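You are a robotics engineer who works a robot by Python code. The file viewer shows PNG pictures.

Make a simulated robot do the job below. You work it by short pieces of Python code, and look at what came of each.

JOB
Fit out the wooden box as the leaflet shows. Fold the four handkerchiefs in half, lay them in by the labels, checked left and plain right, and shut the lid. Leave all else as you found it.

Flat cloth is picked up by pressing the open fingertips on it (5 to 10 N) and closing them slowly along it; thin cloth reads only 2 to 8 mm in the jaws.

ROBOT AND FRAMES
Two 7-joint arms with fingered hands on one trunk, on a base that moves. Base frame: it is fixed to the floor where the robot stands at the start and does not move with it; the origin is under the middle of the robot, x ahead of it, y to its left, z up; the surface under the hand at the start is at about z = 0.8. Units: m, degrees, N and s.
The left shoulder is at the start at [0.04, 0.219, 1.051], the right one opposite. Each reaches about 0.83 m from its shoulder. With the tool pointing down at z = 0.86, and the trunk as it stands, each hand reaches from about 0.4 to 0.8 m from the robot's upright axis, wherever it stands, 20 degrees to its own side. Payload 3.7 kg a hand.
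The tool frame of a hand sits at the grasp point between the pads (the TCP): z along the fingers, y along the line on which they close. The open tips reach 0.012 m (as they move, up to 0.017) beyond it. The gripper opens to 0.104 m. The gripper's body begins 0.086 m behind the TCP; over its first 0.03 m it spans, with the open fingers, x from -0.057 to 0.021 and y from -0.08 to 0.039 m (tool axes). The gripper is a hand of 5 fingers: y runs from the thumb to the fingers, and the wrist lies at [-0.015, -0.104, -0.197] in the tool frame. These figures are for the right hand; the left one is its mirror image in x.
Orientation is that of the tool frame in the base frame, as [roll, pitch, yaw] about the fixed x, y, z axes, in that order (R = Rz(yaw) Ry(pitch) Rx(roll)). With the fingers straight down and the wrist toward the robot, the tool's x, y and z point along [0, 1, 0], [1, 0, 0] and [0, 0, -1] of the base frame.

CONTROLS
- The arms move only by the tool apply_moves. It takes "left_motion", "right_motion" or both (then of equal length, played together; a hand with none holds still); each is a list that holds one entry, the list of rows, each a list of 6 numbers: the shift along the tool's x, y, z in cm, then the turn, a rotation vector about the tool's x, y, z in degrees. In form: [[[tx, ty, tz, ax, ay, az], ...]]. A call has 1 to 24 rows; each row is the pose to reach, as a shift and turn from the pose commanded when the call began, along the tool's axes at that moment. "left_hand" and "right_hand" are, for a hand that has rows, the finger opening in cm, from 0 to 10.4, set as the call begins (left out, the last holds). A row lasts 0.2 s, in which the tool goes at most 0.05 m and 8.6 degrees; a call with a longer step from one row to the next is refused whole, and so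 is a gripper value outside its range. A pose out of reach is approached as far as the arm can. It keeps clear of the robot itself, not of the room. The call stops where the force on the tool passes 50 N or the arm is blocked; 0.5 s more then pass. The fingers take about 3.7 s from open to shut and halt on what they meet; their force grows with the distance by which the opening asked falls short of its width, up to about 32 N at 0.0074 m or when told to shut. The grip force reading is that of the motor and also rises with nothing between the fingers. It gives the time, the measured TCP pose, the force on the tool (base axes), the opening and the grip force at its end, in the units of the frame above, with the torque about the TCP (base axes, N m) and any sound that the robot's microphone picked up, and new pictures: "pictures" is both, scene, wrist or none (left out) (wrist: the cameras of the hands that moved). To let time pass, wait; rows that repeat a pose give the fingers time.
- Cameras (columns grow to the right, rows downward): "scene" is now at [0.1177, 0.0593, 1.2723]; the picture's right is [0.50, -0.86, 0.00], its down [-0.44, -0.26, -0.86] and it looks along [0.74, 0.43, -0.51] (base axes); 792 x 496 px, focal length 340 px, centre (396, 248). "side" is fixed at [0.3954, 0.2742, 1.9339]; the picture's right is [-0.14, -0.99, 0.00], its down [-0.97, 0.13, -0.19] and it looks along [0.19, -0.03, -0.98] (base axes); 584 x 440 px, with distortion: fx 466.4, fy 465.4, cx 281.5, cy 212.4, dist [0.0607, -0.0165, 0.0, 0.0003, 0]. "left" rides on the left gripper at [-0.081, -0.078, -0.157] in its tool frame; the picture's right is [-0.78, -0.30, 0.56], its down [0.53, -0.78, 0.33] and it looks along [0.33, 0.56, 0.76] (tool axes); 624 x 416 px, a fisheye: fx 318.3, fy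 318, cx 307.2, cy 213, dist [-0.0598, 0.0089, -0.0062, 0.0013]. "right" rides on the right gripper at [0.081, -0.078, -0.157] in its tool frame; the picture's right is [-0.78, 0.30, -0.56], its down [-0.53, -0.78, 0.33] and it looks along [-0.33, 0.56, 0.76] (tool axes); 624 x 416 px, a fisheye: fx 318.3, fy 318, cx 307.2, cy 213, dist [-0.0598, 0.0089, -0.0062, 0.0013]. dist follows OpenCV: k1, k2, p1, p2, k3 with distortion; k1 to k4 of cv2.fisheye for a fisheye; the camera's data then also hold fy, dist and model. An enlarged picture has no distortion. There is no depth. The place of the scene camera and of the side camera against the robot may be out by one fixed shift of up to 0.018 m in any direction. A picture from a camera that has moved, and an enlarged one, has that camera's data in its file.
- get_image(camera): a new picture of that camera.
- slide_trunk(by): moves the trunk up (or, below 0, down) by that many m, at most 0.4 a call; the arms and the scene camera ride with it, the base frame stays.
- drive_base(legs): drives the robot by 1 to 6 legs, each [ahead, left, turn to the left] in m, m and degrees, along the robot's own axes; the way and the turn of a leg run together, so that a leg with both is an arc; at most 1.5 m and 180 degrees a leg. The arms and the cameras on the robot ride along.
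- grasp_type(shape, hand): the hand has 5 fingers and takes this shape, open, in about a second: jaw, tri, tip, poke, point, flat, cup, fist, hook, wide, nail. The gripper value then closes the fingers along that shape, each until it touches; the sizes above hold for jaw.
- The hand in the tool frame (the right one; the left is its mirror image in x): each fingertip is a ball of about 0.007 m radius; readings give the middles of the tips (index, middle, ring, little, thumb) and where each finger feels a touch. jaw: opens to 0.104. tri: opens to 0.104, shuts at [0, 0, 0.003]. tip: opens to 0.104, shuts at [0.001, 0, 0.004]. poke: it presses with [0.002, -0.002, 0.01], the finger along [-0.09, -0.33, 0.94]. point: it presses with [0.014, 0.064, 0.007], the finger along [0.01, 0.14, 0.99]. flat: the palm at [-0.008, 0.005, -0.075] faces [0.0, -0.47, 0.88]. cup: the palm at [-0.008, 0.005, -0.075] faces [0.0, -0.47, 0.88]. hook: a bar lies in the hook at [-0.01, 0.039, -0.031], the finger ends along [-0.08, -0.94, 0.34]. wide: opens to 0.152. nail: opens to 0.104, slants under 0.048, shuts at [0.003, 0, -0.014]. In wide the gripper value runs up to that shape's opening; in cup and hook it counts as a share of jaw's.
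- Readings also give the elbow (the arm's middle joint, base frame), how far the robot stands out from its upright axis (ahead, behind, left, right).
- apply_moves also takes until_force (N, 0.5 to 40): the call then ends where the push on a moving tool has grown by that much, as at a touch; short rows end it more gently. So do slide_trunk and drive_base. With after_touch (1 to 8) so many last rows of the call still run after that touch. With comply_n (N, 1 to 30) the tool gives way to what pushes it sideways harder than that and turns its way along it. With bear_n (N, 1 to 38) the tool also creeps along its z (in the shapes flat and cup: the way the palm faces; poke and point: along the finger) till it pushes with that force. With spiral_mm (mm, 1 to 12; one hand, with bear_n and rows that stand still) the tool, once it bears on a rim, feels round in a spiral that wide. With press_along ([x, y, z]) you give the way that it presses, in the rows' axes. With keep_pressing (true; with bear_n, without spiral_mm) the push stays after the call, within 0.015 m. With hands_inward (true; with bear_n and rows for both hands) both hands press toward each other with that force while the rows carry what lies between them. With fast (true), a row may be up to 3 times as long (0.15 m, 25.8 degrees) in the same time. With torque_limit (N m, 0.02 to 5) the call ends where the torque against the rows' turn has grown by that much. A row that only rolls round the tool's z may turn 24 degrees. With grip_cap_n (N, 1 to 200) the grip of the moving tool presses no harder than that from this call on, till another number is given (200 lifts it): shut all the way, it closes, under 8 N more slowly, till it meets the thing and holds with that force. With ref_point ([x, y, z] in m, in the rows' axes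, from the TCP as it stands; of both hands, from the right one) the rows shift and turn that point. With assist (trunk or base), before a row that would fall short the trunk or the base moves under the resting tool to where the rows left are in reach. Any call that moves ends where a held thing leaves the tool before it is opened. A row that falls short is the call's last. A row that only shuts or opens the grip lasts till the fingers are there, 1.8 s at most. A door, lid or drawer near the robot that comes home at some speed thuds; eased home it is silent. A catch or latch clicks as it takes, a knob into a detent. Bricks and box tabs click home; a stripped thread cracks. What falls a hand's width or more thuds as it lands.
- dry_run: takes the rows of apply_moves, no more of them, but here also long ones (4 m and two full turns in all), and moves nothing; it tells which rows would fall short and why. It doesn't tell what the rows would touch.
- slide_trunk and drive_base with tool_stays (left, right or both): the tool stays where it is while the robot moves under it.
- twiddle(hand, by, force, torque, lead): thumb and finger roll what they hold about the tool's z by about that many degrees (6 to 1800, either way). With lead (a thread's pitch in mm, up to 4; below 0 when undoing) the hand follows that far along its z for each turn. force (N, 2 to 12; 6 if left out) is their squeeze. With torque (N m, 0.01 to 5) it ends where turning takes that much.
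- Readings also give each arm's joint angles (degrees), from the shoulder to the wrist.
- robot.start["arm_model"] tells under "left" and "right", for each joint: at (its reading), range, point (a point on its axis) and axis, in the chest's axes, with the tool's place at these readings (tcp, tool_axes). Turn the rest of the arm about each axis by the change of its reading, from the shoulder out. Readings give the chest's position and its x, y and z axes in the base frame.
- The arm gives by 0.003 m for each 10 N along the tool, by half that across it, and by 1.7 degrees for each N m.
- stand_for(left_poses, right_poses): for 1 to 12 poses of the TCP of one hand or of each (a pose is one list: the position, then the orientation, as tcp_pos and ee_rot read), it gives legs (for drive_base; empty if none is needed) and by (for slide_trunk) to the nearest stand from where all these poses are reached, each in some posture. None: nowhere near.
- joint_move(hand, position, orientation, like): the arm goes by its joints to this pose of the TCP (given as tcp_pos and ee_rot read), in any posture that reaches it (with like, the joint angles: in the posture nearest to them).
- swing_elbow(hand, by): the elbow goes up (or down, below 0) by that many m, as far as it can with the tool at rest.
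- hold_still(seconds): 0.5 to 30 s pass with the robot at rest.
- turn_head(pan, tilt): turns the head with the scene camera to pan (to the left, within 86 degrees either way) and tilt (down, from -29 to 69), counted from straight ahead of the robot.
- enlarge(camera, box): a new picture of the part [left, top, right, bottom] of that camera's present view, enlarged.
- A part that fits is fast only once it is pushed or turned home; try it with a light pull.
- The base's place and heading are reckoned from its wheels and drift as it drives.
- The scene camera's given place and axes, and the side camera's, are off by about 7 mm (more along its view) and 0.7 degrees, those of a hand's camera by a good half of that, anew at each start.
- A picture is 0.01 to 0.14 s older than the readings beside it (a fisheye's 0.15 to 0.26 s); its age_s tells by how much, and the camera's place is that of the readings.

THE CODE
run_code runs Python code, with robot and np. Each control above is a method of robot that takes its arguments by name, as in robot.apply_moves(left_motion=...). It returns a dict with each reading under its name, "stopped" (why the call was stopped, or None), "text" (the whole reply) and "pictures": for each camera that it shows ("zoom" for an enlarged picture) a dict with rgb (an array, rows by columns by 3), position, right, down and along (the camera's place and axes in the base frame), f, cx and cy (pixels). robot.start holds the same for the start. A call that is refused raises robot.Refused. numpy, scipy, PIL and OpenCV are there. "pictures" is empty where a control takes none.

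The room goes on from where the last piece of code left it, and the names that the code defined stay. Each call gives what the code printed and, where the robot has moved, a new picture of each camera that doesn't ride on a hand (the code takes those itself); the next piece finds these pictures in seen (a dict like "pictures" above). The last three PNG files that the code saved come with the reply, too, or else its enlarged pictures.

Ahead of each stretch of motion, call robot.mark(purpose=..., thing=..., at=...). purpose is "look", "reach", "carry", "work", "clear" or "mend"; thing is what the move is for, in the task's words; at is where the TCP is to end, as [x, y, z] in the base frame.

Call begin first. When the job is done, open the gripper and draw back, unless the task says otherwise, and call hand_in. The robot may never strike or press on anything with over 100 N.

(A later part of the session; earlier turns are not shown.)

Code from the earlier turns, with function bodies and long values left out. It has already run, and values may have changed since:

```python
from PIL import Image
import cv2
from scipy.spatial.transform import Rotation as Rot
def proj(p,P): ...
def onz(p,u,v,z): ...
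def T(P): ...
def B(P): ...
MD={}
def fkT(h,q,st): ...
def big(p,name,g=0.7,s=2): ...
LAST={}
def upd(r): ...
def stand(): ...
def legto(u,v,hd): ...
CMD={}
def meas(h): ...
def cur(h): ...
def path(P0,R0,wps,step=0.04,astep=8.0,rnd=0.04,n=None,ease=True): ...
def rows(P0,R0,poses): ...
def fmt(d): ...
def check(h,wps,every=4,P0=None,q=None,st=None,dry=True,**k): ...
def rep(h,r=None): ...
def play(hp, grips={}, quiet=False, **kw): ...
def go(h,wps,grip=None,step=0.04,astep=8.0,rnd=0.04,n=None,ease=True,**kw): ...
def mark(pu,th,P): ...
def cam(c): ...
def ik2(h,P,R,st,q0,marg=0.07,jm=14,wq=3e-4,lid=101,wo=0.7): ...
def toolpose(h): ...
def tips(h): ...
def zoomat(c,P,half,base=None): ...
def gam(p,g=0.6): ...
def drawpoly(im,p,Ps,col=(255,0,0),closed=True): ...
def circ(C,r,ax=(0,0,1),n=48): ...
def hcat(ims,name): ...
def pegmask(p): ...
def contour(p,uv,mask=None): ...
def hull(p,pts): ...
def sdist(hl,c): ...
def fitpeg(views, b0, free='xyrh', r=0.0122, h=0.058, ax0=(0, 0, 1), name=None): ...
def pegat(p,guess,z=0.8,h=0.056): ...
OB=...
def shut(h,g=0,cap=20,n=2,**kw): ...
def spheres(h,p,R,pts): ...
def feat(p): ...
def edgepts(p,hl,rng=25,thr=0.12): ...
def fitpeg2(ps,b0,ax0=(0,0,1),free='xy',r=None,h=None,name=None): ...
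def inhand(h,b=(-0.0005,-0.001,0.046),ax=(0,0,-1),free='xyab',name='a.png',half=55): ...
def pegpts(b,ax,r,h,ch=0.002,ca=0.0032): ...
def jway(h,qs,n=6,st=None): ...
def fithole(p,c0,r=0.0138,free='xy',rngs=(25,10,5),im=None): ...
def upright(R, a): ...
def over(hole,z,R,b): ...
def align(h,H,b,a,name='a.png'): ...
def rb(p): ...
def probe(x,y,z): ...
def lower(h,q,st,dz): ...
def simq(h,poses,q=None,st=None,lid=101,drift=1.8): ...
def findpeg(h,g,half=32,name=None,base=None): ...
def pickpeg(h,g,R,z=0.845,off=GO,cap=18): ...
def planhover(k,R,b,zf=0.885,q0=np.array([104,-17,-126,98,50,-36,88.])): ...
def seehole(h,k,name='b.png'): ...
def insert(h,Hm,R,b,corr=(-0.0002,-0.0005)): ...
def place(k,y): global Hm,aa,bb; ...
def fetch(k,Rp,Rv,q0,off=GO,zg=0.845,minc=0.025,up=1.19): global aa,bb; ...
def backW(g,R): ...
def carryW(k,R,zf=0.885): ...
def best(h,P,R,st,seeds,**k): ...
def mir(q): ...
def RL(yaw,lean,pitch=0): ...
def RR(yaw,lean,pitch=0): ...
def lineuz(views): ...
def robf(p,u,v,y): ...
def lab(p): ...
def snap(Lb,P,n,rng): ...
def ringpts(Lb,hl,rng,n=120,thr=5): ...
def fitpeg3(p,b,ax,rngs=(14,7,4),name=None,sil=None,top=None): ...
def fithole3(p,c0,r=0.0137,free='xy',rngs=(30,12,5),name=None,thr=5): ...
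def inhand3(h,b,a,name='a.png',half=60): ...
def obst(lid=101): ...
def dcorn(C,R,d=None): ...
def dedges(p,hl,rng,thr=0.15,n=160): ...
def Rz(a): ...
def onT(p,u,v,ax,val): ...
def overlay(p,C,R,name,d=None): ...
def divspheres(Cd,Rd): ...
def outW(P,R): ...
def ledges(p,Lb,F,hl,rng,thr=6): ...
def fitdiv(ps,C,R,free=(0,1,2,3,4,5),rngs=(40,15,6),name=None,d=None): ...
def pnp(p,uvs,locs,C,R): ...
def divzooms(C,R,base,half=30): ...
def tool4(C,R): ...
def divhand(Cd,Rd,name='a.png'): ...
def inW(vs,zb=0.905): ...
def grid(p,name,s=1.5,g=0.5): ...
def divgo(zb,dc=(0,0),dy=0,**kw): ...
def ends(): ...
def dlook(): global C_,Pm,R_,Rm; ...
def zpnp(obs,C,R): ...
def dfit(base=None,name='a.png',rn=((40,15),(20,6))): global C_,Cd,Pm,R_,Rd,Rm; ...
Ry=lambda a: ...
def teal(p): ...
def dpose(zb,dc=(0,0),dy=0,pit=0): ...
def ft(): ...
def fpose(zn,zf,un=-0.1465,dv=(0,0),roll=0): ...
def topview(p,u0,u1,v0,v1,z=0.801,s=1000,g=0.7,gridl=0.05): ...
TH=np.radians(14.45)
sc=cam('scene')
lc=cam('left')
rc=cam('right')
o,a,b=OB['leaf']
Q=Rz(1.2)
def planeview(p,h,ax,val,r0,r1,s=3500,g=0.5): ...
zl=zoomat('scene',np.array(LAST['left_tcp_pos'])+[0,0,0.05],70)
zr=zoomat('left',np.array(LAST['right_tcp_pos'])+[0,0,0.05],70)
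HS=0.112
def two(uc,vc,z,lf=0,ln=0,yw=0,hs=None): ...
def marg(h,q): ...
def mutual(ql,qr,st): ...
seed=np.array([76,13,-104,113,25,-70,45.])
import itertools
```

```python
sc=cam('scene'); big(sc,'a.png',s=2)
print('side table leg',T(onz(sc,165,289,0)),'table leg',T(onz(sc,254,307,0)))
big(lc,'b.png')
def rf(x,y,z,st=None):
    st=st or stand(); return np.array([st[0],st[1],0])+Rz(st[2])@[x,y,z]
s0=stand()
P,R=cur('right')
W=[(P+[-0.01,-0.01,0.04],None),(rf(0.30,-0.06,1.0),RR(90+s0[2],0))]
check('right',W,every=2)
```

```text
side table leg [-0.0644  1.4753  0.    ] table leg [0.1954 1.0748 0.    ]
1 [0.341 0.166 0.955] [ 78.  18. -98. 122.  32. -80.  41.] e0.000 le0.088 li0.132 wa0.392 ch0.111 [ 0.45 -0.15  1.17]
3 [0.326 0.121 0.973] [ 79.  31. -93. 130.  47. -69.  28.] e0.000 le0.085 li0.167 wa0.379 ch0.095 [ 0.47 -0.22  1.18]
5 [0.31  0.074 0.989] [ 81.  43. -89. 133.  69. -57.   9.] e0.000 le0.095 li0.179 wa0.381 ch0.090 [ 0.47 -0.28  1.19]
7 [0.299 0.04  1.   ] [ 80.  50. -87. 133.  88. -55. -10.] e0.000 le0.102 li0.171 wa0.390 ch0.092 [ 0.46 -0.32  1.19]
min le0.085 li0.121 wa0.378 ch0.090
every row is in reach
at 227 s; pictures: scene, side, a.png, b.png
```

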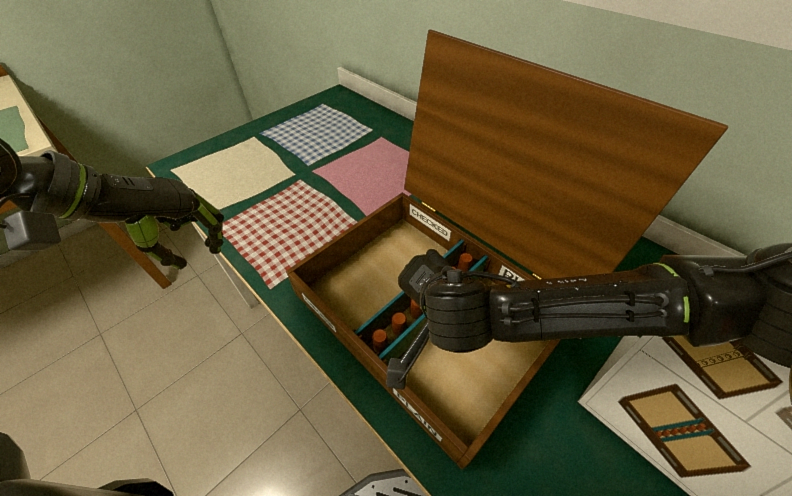

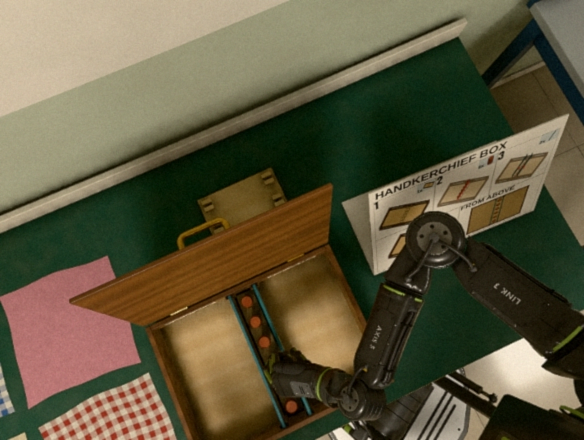

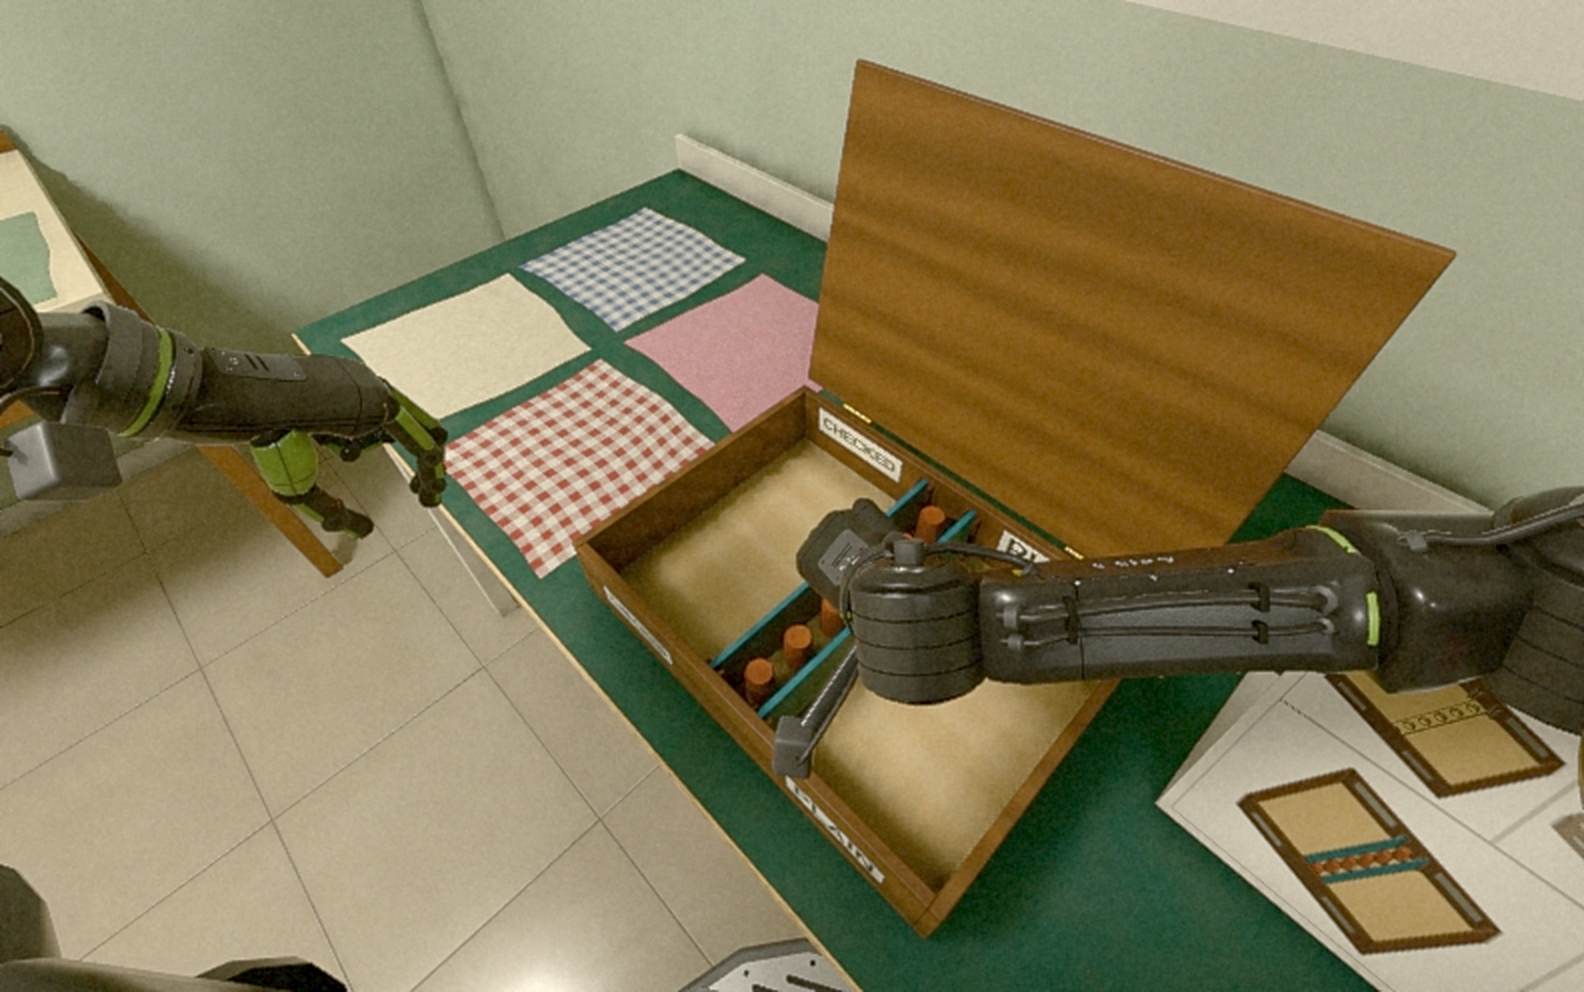

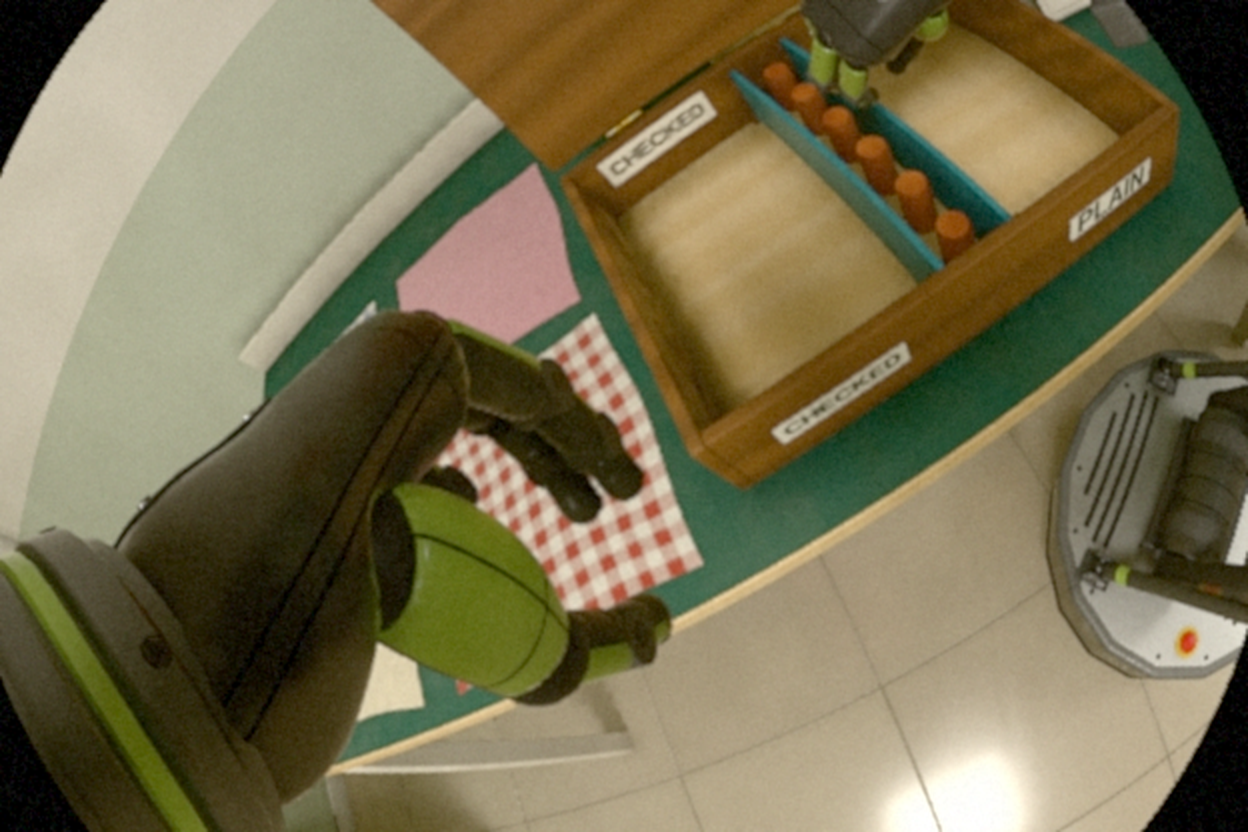

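```python
mark('clear','second divider',W[-1][0])
r=go('right',W,grip=4.5)
mark('reach','red-checked handkerchief',[0.21,0.51,1.0])
r=upd(robot.drive_base(legs=[legto(-0.09,0.57,0)])); CMD.clear(); print(r['stopped'],stand())
r=upd(robot.turn_head(pan=0,tilt=60))
rep('left');rep('right')
sc=r['pictures']['scene']
Image.fromarray(topview(sc,0.1,0.85,-0.05,1.15,s=1000)).save('a.png'); print(T(sc['position']))
```

```text
right P [0.2989 0.0401 0.9998] yaw 120.2 z [ 0.002 -0.003 -1.   ] F [0.3 0.2 0. ] w 0.0448 g 0.1 q [ 88.  50. -95. 133.  90. -50. -10.] el [ 0.459 -0.321  1.219] le0.121 li0.172 wa0.387 ch0.092 cz 1.230
   > right joints allow a turn about the tool's z of: [30.0, -190.0]
None (np.float64(-0.08631693387796352), np.float64(0.5546861697626031), np.float64(1.0066353094720832), np.float64(1.2300000000000002))
left P [0.2403 0.9377 1.0481] yaw -30.3 z [-0.    -0.004 -1.   ] F [-0.2  0.3  0.1] w 0.028 g 0.1 q [ 58. 109. -62. 126. 106. -46. -16.] el [-0.125  1.077  1.285] le0.998 li0.546 wa0.613 ch0.216 cz 1.230
right P [0.215  0.5001 1.0003] yaw 91.0 z [-0.002 -0.005 -1.   ] F [ 0.4 -0.2  0. ] w 0.0448 g 0.0 q [ 88.  50. -95. 132.  90. -50. -10.] el [0.179 0.108 1.22 ] le0.396 li0.290 wa0.625 ch0.092 cz 1.230
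[0.0133 0.5563 1.402 ]
at 235 s; pictures: scene, side, a.png
```

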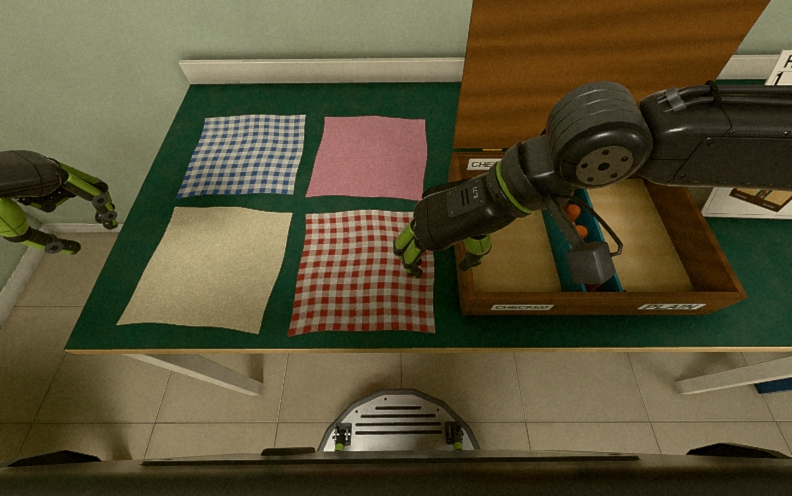

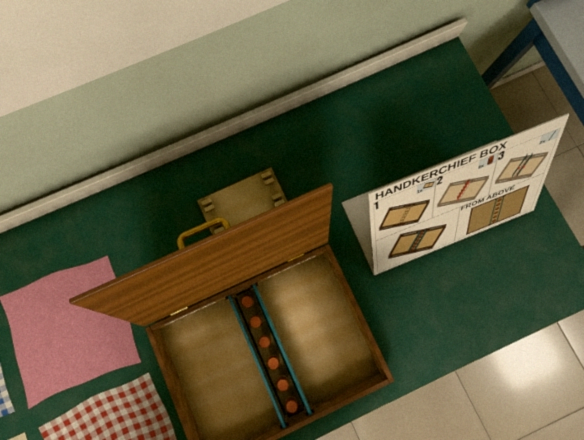

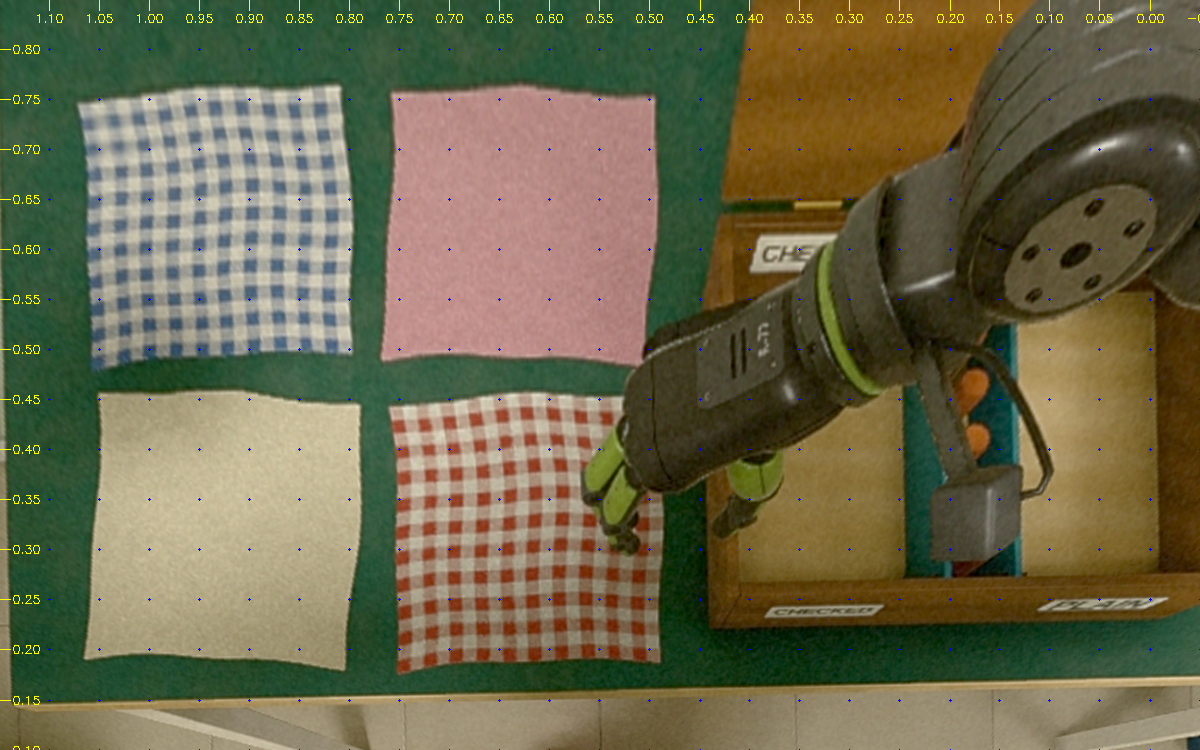

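```python
def paths2(W,**k):
    ps={h:path(*cur(h),w,**k) for h,w in W.items()}; n=max(len(p) for p in ps.values()); k=dict(k); k['n']=n
    return {h:path(*cur(h),w,**k) for h,w in W.items()}
def check2(ps,every=3,st=None,q=None,dry=True):
    st=st or stand(); o={h:simq(h,p,None if q is None else q[h],st) for h,p in ps.items()}; n=len(ps['left'])
    mu=[mutual(o['left'][i][0],o['right'][i][0],st) for i in range(n)]
    for i in range(n):
        if i%every==every-1 or i==n-1: print(i,' | '.join('%s %s e%.3f %s'%(h[0],o[h][i][0].round(0).astype(int).tolist(),o[h][i][1],fmt(o[h][i][2])) for h in ps),'mu%.3f'%mu[i])
    print('min',{h:fmt({k:min(x[2][k] for x in o[h]) for k in o[h][0][2]}) for h in ps},'mutual %.3f'%min(mu),'err %.4f'%max(x[1] for h in ps for x in o[h]))
    if dry and q is None:
        idx=np.linspace(0,n-1,min(n,24)).round().astype(int)
        print(robot.dry_run(**{h+'_motion':[rows(*cur(h),[p[i] for i in idx])] for h,p in ps.items()})['text'][:300])
    return {h:o[h][-1][0] for h in ps}
K=two(0.315,0.623,0.885,yw=1.3)
PS=paths2({'left':[([0.40,0.72,0.98],RL(-72,0)),K['left']],'right':[([0.205,0.58,0.96],None),K['right']]})
qq=check2(PS)
```

```text
2 l [54, 87, -55, 122, 97, -54, -15] e0.000 le0.938 li0.450 wa0.555 ch0.211 | r [82, 42, -93, 130, 81, -51, -1] e0.000 le0.381 li0.295 wa0.630 ch0.089 mu0.256
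5 l [57, 61, -55, 108, 91, -65, -24] e0.000 le0.836 li0.338 wa0.489 ch0.238 | r [77, 34, -93, 127, 73, -52, 4] e0.000 le0.376 li0.288 wa0.620 ch0.085 mu0.169
8 l [59, 40, -59, 90, 90, -69, -40] e0.000 le0.742 li0.233 wa0.441 ch0.199 | r [71, 28, -94, 122, 65, -52, 6] e0.000 le0.378 li0.277 wa0.616 ch0.084 mu0.137
11 l [58, 26, -63, 73, 89, -69, -55] e0.000 le0.670 li0.160 wa0.417 ch0.166 | r [65, 25, -94, 117, 60, -51, 5] e0.000 le0.382 li0.276 wa0.620 ch0.084 mu0.103
min {'left': 'le0.670 li0.160 wa0.417 ch0.166', 'right': 'le0.376 li0.275 wa0.616 ch0.083'} mutual 0.103 err 0.0000
every row is in reach
left fingertips at the last pose, as now bent (base frame): [[0.256, 0.688, 0.881], [0.272, 0.692, 0.881], [0.28, 0.724, 0.941], [0.29, 0.728, 0.947], [0.252, 0.733, 0.882]]
right fingertips at the last pose, as now bent (base frame): [[0.025, 0.677, 0.881], [0.041, 0.683, 0.88
at 235 s; pictures: scene, side
```

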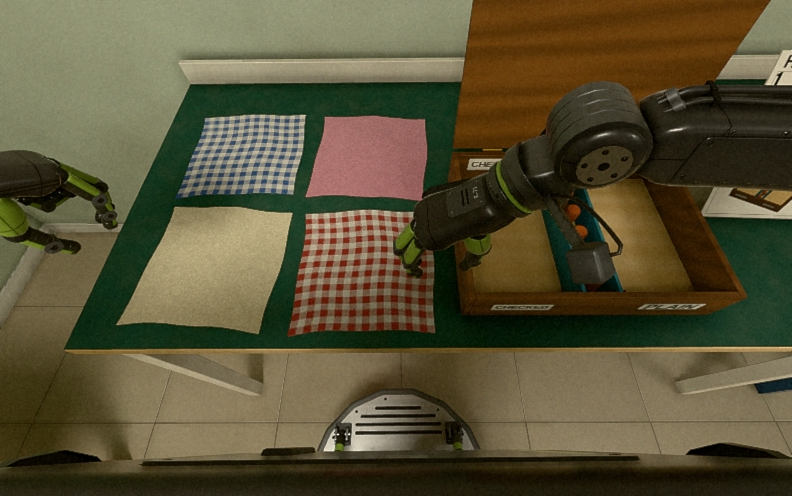

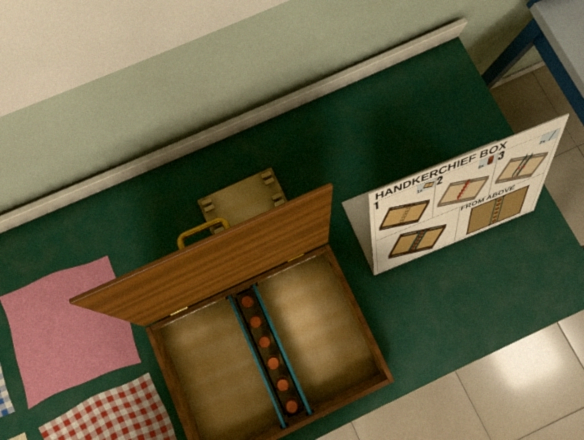

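```python
mark('reach','red-checked handkerchief',K['left'][0])
r=play(PS,{'left':4.0,'right':4.0})
def handtop(u0,u1,v0,v1,z=0.801,s=1700,name='a.png'):
    ims=[]
    for h in('left','right'):
        p=cam(h); im=topview(p,u0,u1,v0,v1,z=z,s=s)
        for t in [T(x) for x in tips(h)[[0,1,4]]]: cv2.circle(im,(int((v1-t[1])*s),int((u1-t[0])*s)),int(0.007*s),(0,255,255),1)
        ims.append(im); HP[h]=p
    hcat(ims,name)
HP={}
handtop(0.14,0.5,0.45,0.8)
hcat([gam(HP['left'],0.7),gam(HP['right'],0.7)],'b.png')
```

```text
left P [0.4273 0.6252 0.885 ] yaw -88.3 z [-0.     0.005 -1.   ] F [-0.4  0.4  0.2] w 0.0364 g 0.1 q [ 60.  27. -66.  74.  91. -67. -54.] el [0.201 0.905 1.092] le0.667 li0.157 wa0.418 ch0.170 cz 1.230
right P [0.2027 0.62   0.8846] yaw 91.5 z [-0.004  0.002 -1.   ] F [ 0.4 -0.2  0.1] w 0.0378 g 0.1 q [  73.   24. -102.  118.   61.  -44.    9.] el [0.24  0.227 1.137] le0.385 li0.266 wa0.603 ch0.083 cz 1.230
   > left joints allow a turn about the tool's z of: [70.0, -230.0]
   > right joints allow a turn about the tool's z of: [90.0, -190.0]
at 238 s; pictures: scene, side, a.png, b.png
```

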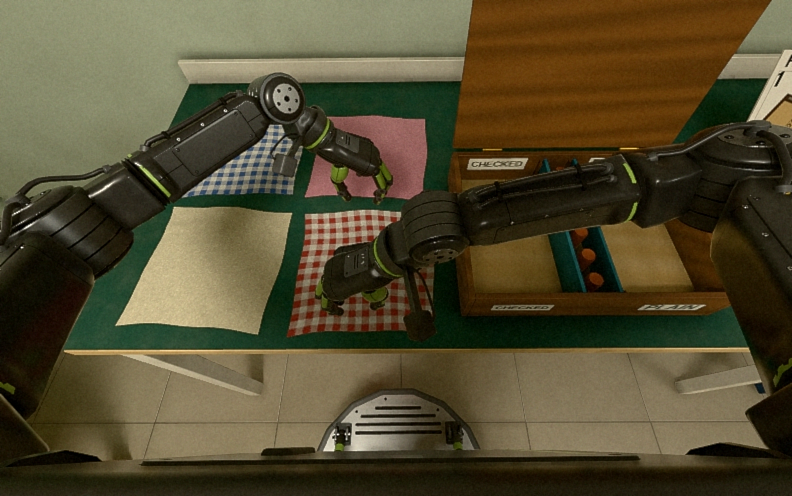

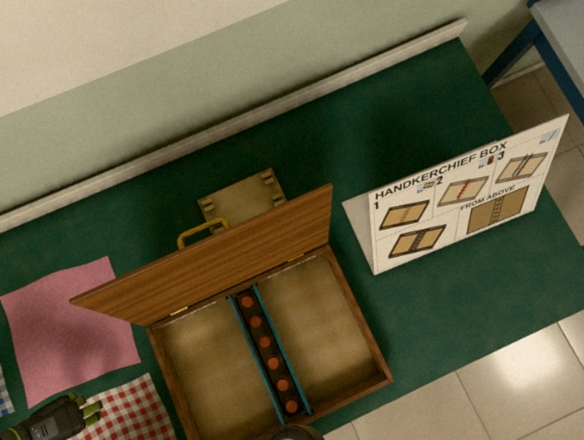

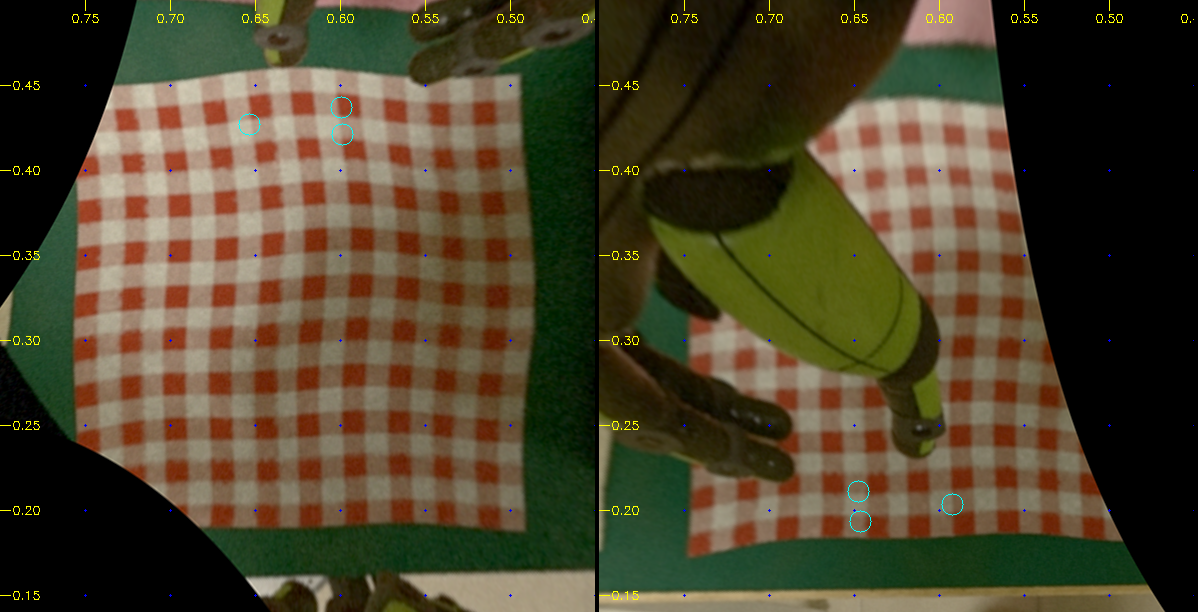

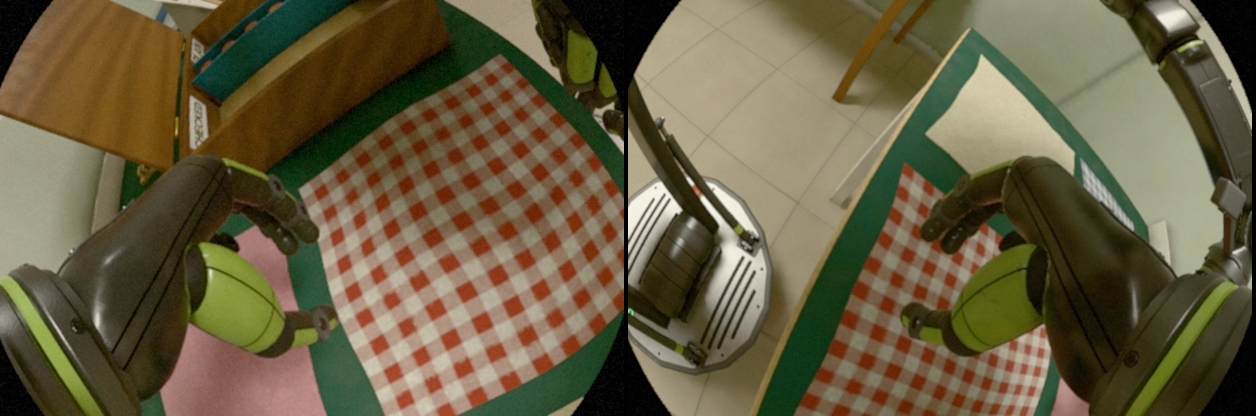

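```python
ims=[]
for h in('left','right'):
    z=zoomat(h,np.array(LAST[h+'_tcp_pos']),75,HP[h]); im=gam(z,0.5)
    for t in tips(h)[[0,1,4]]:
        uv=proj(z,t)[0]; rr=0.007*z['f']/np.linalg.norm(t-np.array(z['position'])); cv2.circle(im,(int(uv[0]),int(uv[1])),int(rr),(0,255,255),1)
    ims.append(im)
hcat(ims,'a.png')
```

```text
at 238 s; pictures: a.png
```

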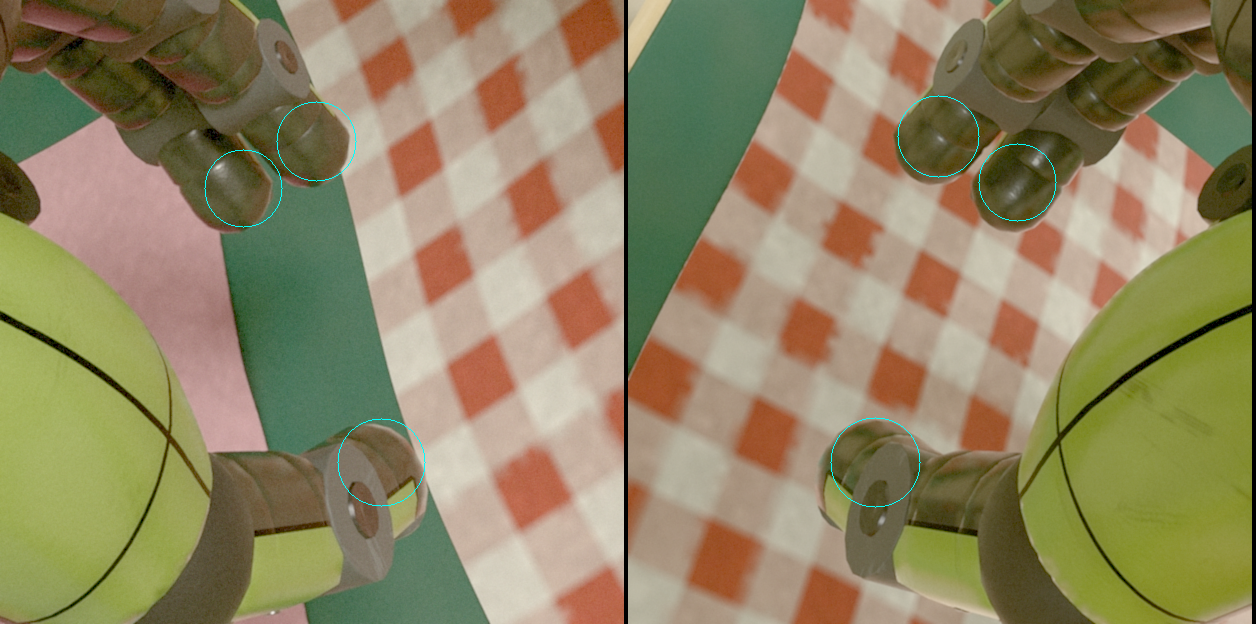

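```python
TL=np.array([0.4370,0.6250,0.822]); TR=np.array([0.2025,0.6180,0.818])
RLp,RRp=K['left'][1],K['right'][1]
mark('reach','red-checked handkerchief',TL)
r=play(paths2({'left':[(TL+[0,0,0.02],RLp),(TL,RLp)],'right':[(TR+[0,0,0.02],RRp),(TR,RRp)]},step=0.025,rnd=0.01),quiet=True)
def still(n): return {h:[cur(h)]*n for h in('left','right')}
r=play(still(3),bear_n=6)
print(r['text'])
```

```text
left P [0.4379 0.6234 0.8149] yaw -89.0 z [-0.     0.005 -1.   ] F [-0.4  0.3  0. ] w 0.0364 g 0.0 q [ 56.  22. -68.  61.  92. -62. -65.] el [0.201 0.876 1.068] le0.664 li0.146 wa0.406 ch0.152 cz 1.230
right P [0.2026 0.6187 0.811 ] yaw 91.5 z [-0.004  0.002 -1.   ] F [ 0.3  0.  -0.1] w 0.0378 g 0.1 q [  64.   23. -106.  109.   55.  -38.    5.] el [0.225 0.233 1.095] le0.383 li0.273 wa0.619 ch0.112 cz 1.230
   > left_mean force: [-0.35, 0.1, -0.06]
   > right_mean force: [0.25, 0.02, -0.07]
   > left joints allow a turn about the tool's z of: [40.0, -190.0]
   > right joints allow a turn about the tool's z of: [120.0, -190.0]
time_s: 241.0
left_tcp_pos: [0.2685, 0.713, 0.8149]
left_ee_rot: [-179.7, 0.0, 15.5]
left_force: [-0.5, 0.2, 0.0]
left_mean force: [-0.35, 0.1, -0.06]
left_wrist_torque: [-0.02, -0.06, 0.03]
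left_width: 0.0364
left_gripper_force: 0.0
left_shape: tri
left_fingertips: [[-0.0075, 0.0267, 0.0048], [0.0087, 0.0266, 0.0046], [0.025, -0.0065, -0.056], [0.036, -0.007, -0.0628], [0.0, -0.0279, 0.0028]]
left_joint angles: [55.9, 21.5, -67.7, 60.9, 91.7, -62.5, -65.1]
left_elbow: [-0.024, 0.8981, 1.068]
right_tcp_pos: [0.0418, 0.6497, 0.811]
right_ee_rot: [179.9, -0.2, -164.0]
right_force: [0.3, 0.1, -0.1]
right_mean force: [0.25, 0.02, -0.07]
right_wrist_torque: [0.02, 0.04, 0.02]
right_width: 0.0378
right_gripper_force: 0.1
right_shape: tri
right_fingertips: [[0.0085, 0.0261, 0.0039], [-0.0087, 0.0271, 0.0036], [-0.0246, -0.0072, -0.0546], [-0.036, -0.0084, -0.0625], [0.0, -0.028, 0.0031]]
right_joint angles: [64.2, 22.9, -106.0, 109.0, 54.7, -38.0, 5.2]
right_elbow: [0.1601, 0.2821, 1.0949]
left joints allow a turn about the tool's z of: [40.0, -190.0]
right joints allow a turn about the tool's z of: [120.0, -190.0]
trunk travel left (down, up): [-0.468, 0.004]
robot x, y, heading: [-0.2223, 0.5088, 15.5]
stands out: [0.59, 0.29, 0.4, 0.39]
chest position: [-0.2199, 0.5144, 1.2303]
chest axes: [[0.9639, 0.2664, -0.0029], [-0.2664, 0.9639, -0.0002], [0.0028, 0.001, 1.0]]
head pan, tilt: [0.1, 59.9]
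at 241 s; pictures: scene, side
```

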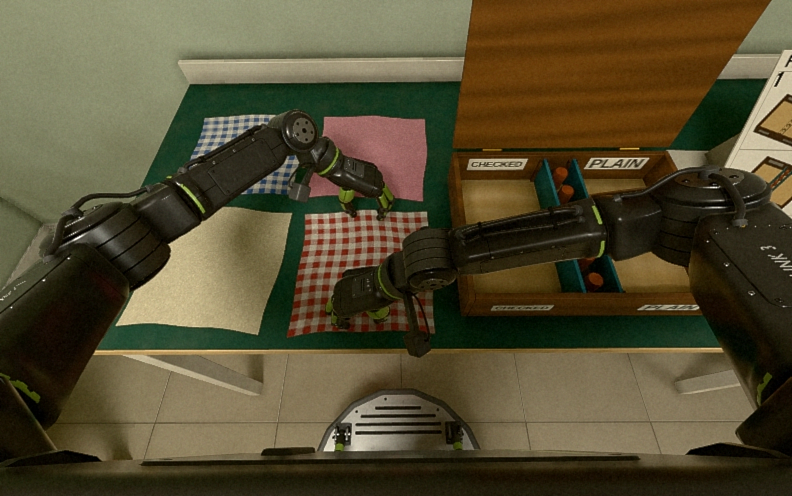

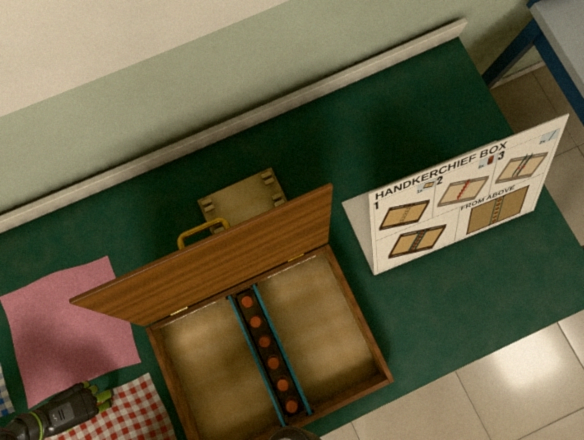

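```python
r=play(still(6),bear_n=6)
def handzoom(name='a.png',half=110):
    ims=[]
    for h in('left','right'):
        HP[h]=cam(h); ims.append(gam(zoomat(h,np.array(LAST[h+'_tcp_pos']),half,HP[h]),0.6))
    hcat(ims,name)
handzoom()
handtop(0.14,0.5,0.45,0.8,z=0.798,name='b.png')
```

```text
left P [0.4383 0.6232 0.8126] yaw -88.7 z [ 0.003  0.004 -1.   ] F [-1.4  0.8  6.4] w 0.0406 g 0.0 q [ 56.  21. -68.  60.  92. -62. -66.] el [0.201 0.875 1.067] le0.663 li0.146 wa0.406 ch0.151 cz 1.230
right P [0.203  0.6188 0.8098] yaw 91.6 z [-0.002  0.002 -1.   ] F [ 0.7 -0.1  6. ] w 0.0409 g 0.1 q [  64.   23. -106.  109.   55.  -38.    5.] el [0.226 0.234 1.095] le0.384 li0.274 wa0.620 ch0.114 cz 1.230
   > left_mean force: [-0.97, 0.47, 5.13]
   > right_mean force: [0.63, -0.06, 5.53]
   > left joints allow a turn about the tool's z of: [30.0, -190.0]
   > right joints allow a turn about the tool's z of: [120.0, -190.0]
at 243 s; pictures: scene, side, a.png, b.png
```

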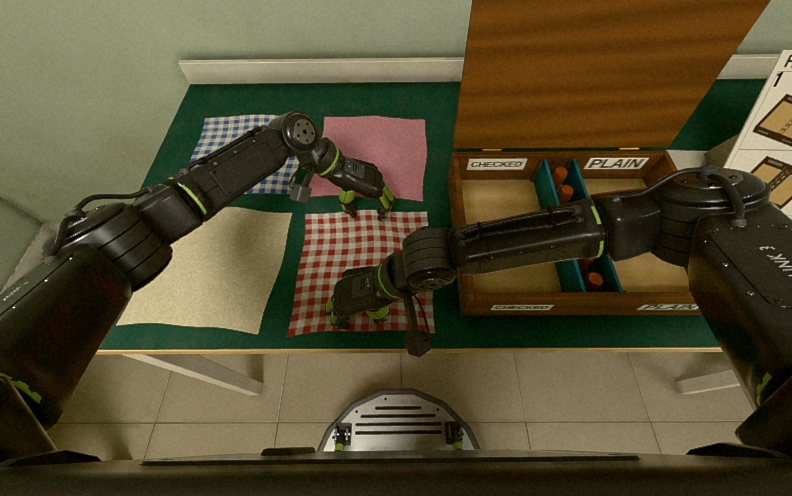

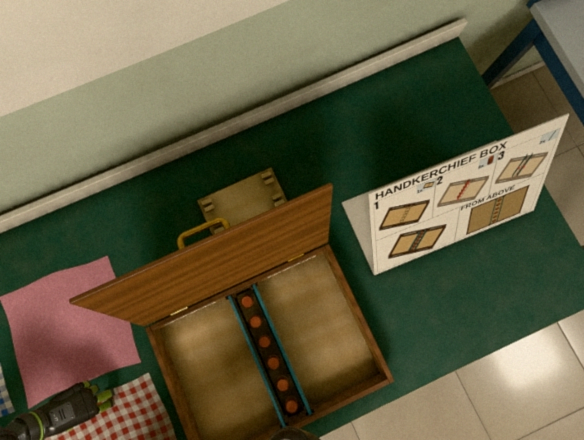

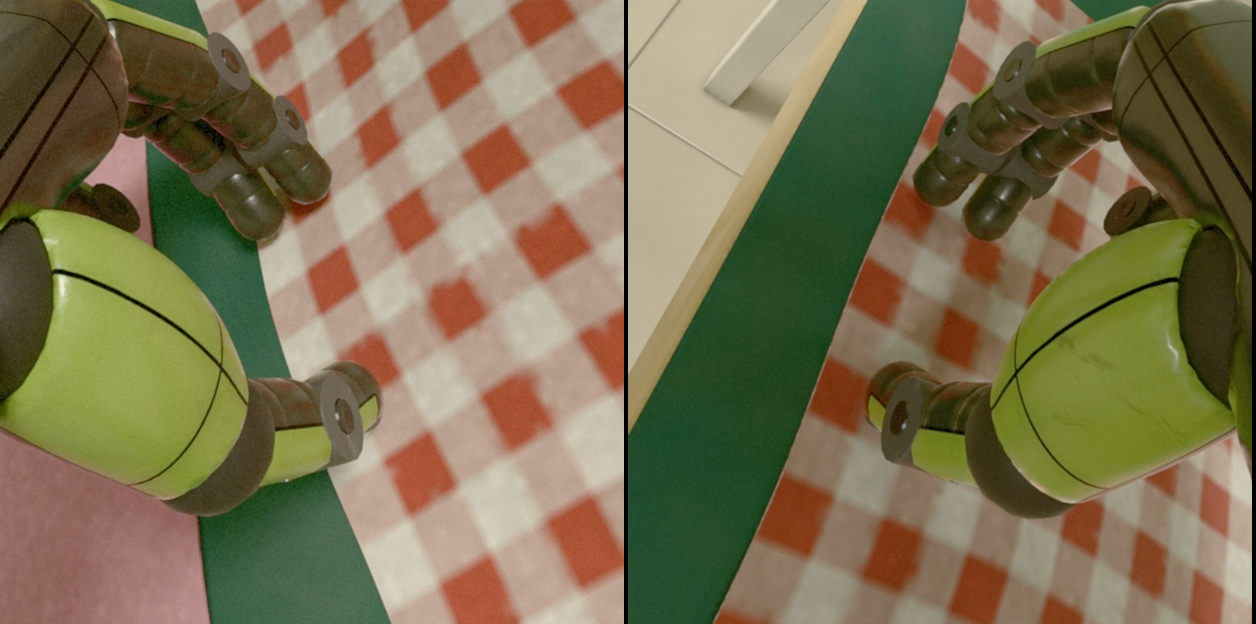

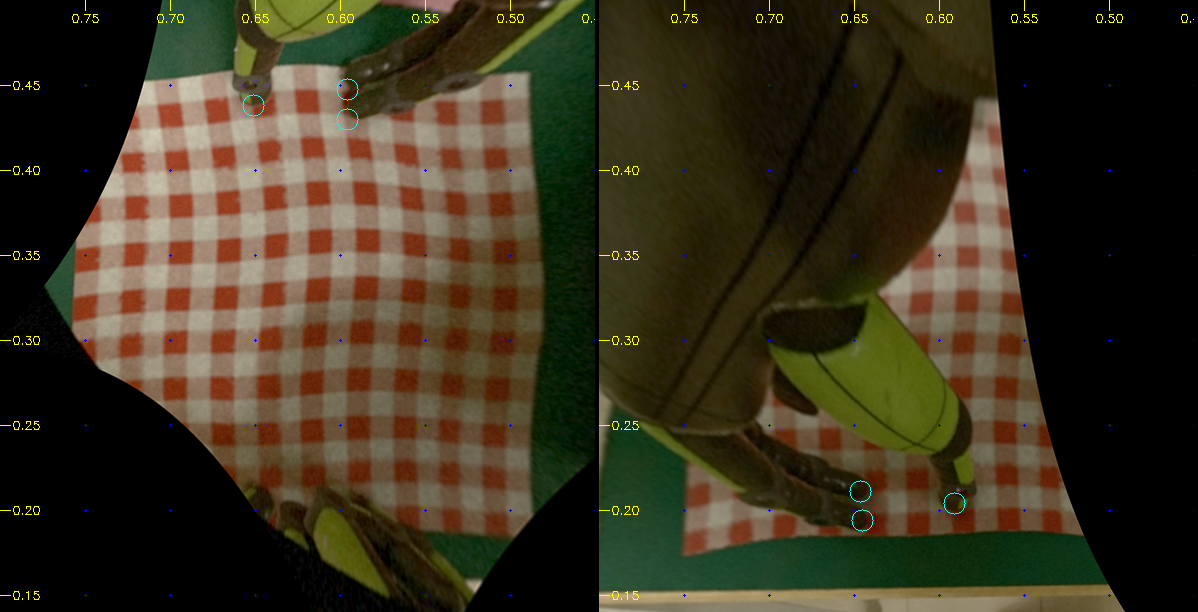

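```python
mark('work','pinch the red-checked handkerchief on its middle line',meas('left')[0])
r=play(still(9),{'left':0,'right':0},bear_n=6,grip_cap_n=200)
print(LAST['left_fingertips'],LAST['right_fingertips'])
handzoom()
handtop(0.14,0.5,0.45,0.8,z=0.799,name='b.png')
```

```text
left P [0.4378 0.6219 0.8121] yaw -88.9 z [ 0.    -0.005 -1.   ] F [-0.8  0.4  1.5] w 0.0059 g 31.8 q [ 55.  21. -67.  60.  92. -62. -66.] el [0.199 0.874 1.065] le0.663 li0.145 wa0.406 ch0.150 cz 1.230
right P [0.2028 0.6206 0.8082] yaw 91.5 z [-0.005  0.007 -1.   ] F [-0.3 -0.9  1.8] w 0.0 g 32.4 q [  64.   23. -106.  108.   55.  -37.    5.] el [0.224 0.234 1.093] le0.384 li0.273 wa0.619 ch0.115 cz 1.230
   > left_mean force: [-1.11, -1.26, 4.39]
   > right_mean force: [0.51, 1.41, 7.31]
   > left joints allow a turn about the tool's z of: [30.0, -190.0]
   > right joints allow a turn about the tool's z of: [120.0, -190.0]
   > stopped in row 2 (right hand): the held thing left the tool; the commanded pose is now the measured one
[[-0.0077, 0.0181, 0.0028], [0.0081, 0.012, 0.0031], [0.0244, -0.0075, -0.0632], [0.0359, -0.0069, -0.0684], [-0.0014, 0.0055, -0.0004]] [[0.0069, 0.0035, 0.0029], [-0.0093, -0.0133, -0.0039], [-0.0254, -0.0047, -0.0665], [-0.0376, -0.0049, -0.0714], [0.0001, 0.0052, -0.004]]
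at 246 s; pictures: scene, side, a.png, b.png
```

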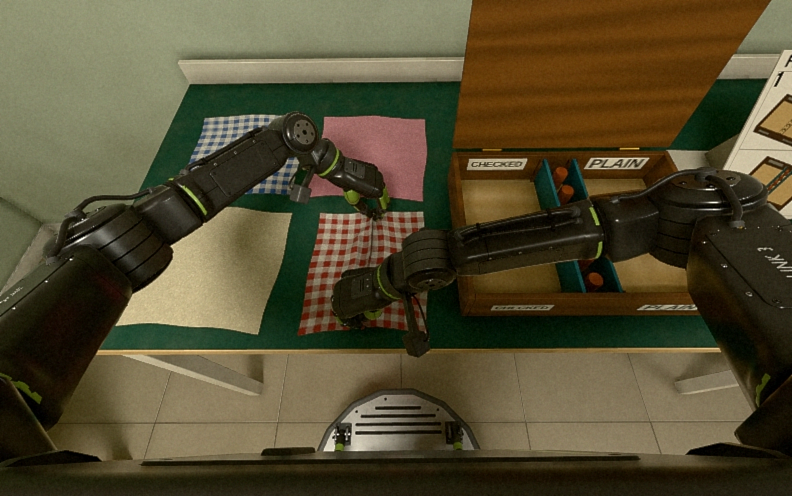

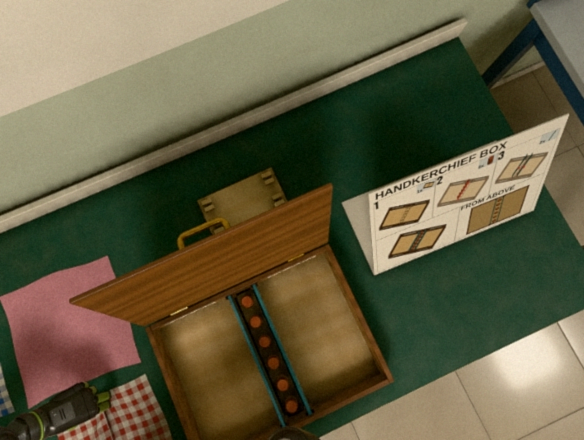

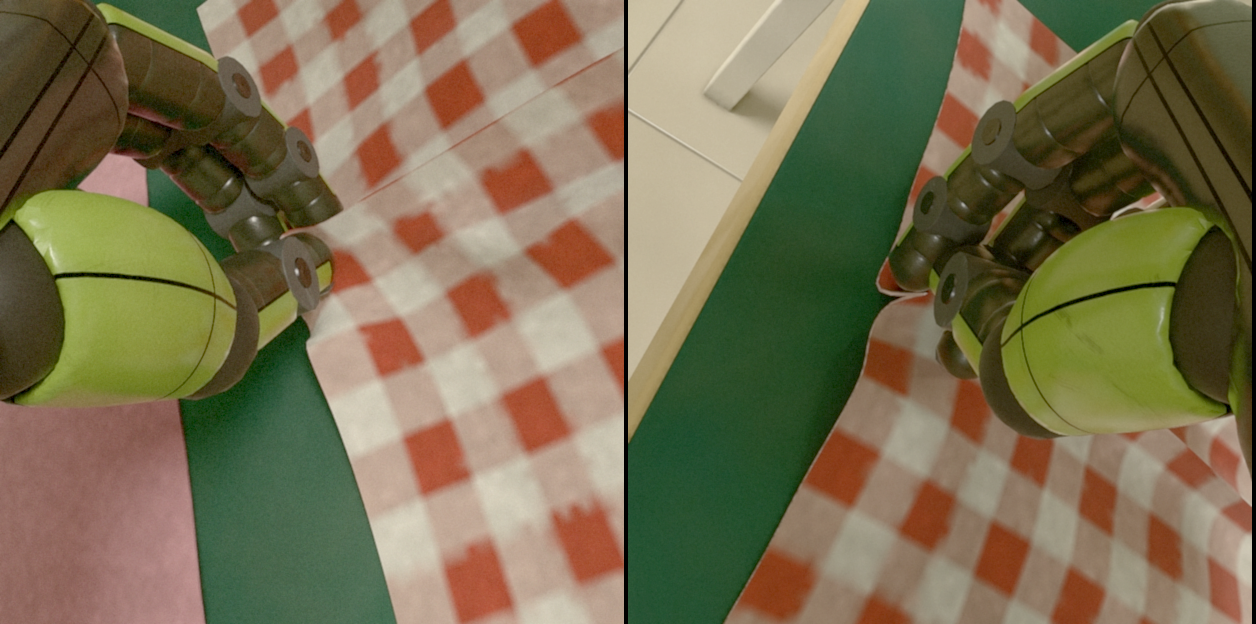

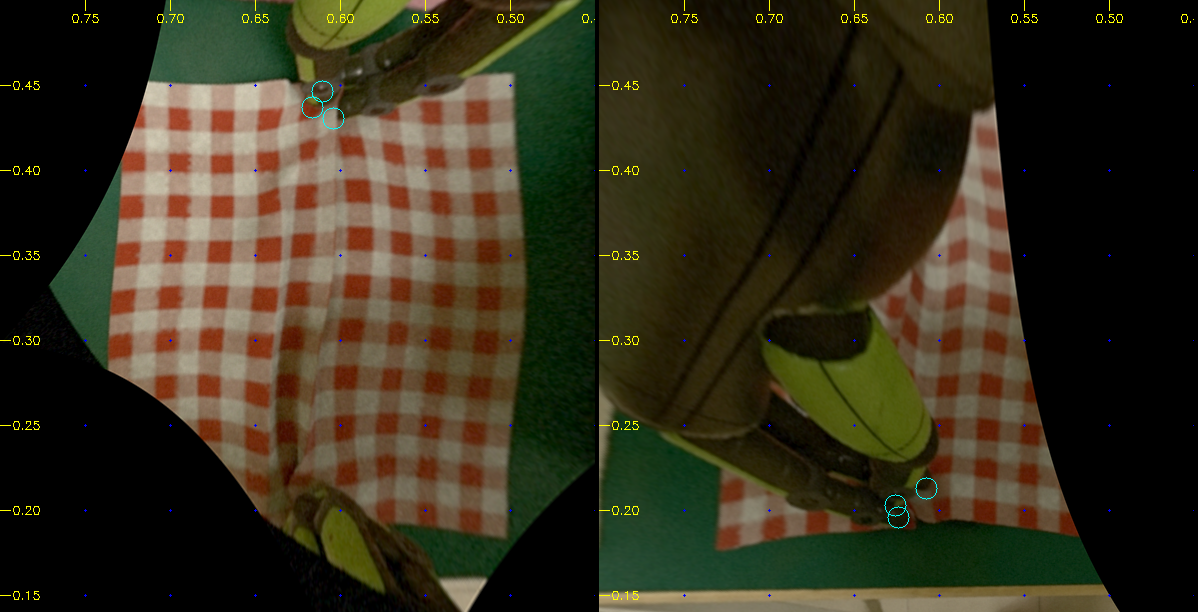

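```python
CMD.clear()
mark('work','fold the red-checked handkerchief',meas('left')[0]+[0,0,0.02])
r=play({h:[(cur(h)[0]+[0,0,d],cur(h)[1]) for d in(0.003,0.009,0.016,0.022)] for h in('left','right')},grip_cap_n=10)
print(LAST['left_fingertips'],LAST['right_fingertips'])
handzoom()
big(zoomat('scene',B([0.32,0.62,0.81]),95),'b.png',s=1)
```

```text
left P [0.438  0.6219 0.8339] yaw -88.8 z [ 0.    -0.005 -1.   ] F [-0.3  0.1  0.2] w 0.0059 g 10.5 q [ 57.  23. -67.  64.  92. -64. -63.] el [0.202 0.882 1.073] le0.663 li0.147 wa0.406 ch0.156 cz 1.230
right P [0.2034 0.6208 0.8303] yaw 91.5 z [-0.004  0.007 -1.   ] F [ 0.3  0.  -0.1] w 0.0 g 3.0 q [  66.   23. -105.  111.   56.  -40.    6.] el [0.228 0.232 1.104] le0.383 li0.271 wa0.615 ch0.102 cz 1.230
   > left joints allow a turn about the tool's z of: [40.0, -200.0]
   > right joints allow a turn about the tool's z of: [120.0, -190.0]
[[-0.0088, 0.0176, 0.0018], [0.0095, 0.0127, 0.0032], [0.0245, -0.0048, -0.065], [0.0374, -0.005, -0.0712], [-0.0017, 0.0041, 0.0004]] [[0.0088, 0.0056, 0.0032], [-0.0102, -0.0087, -0.0033], [-0.0252, -0.0033, -0.0659], [-0.0376, -0.0049, -0.0714], [0.0005, 0.005, -0.003]]
at 248 s; pictures: scene, side, a.png, b.png
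```

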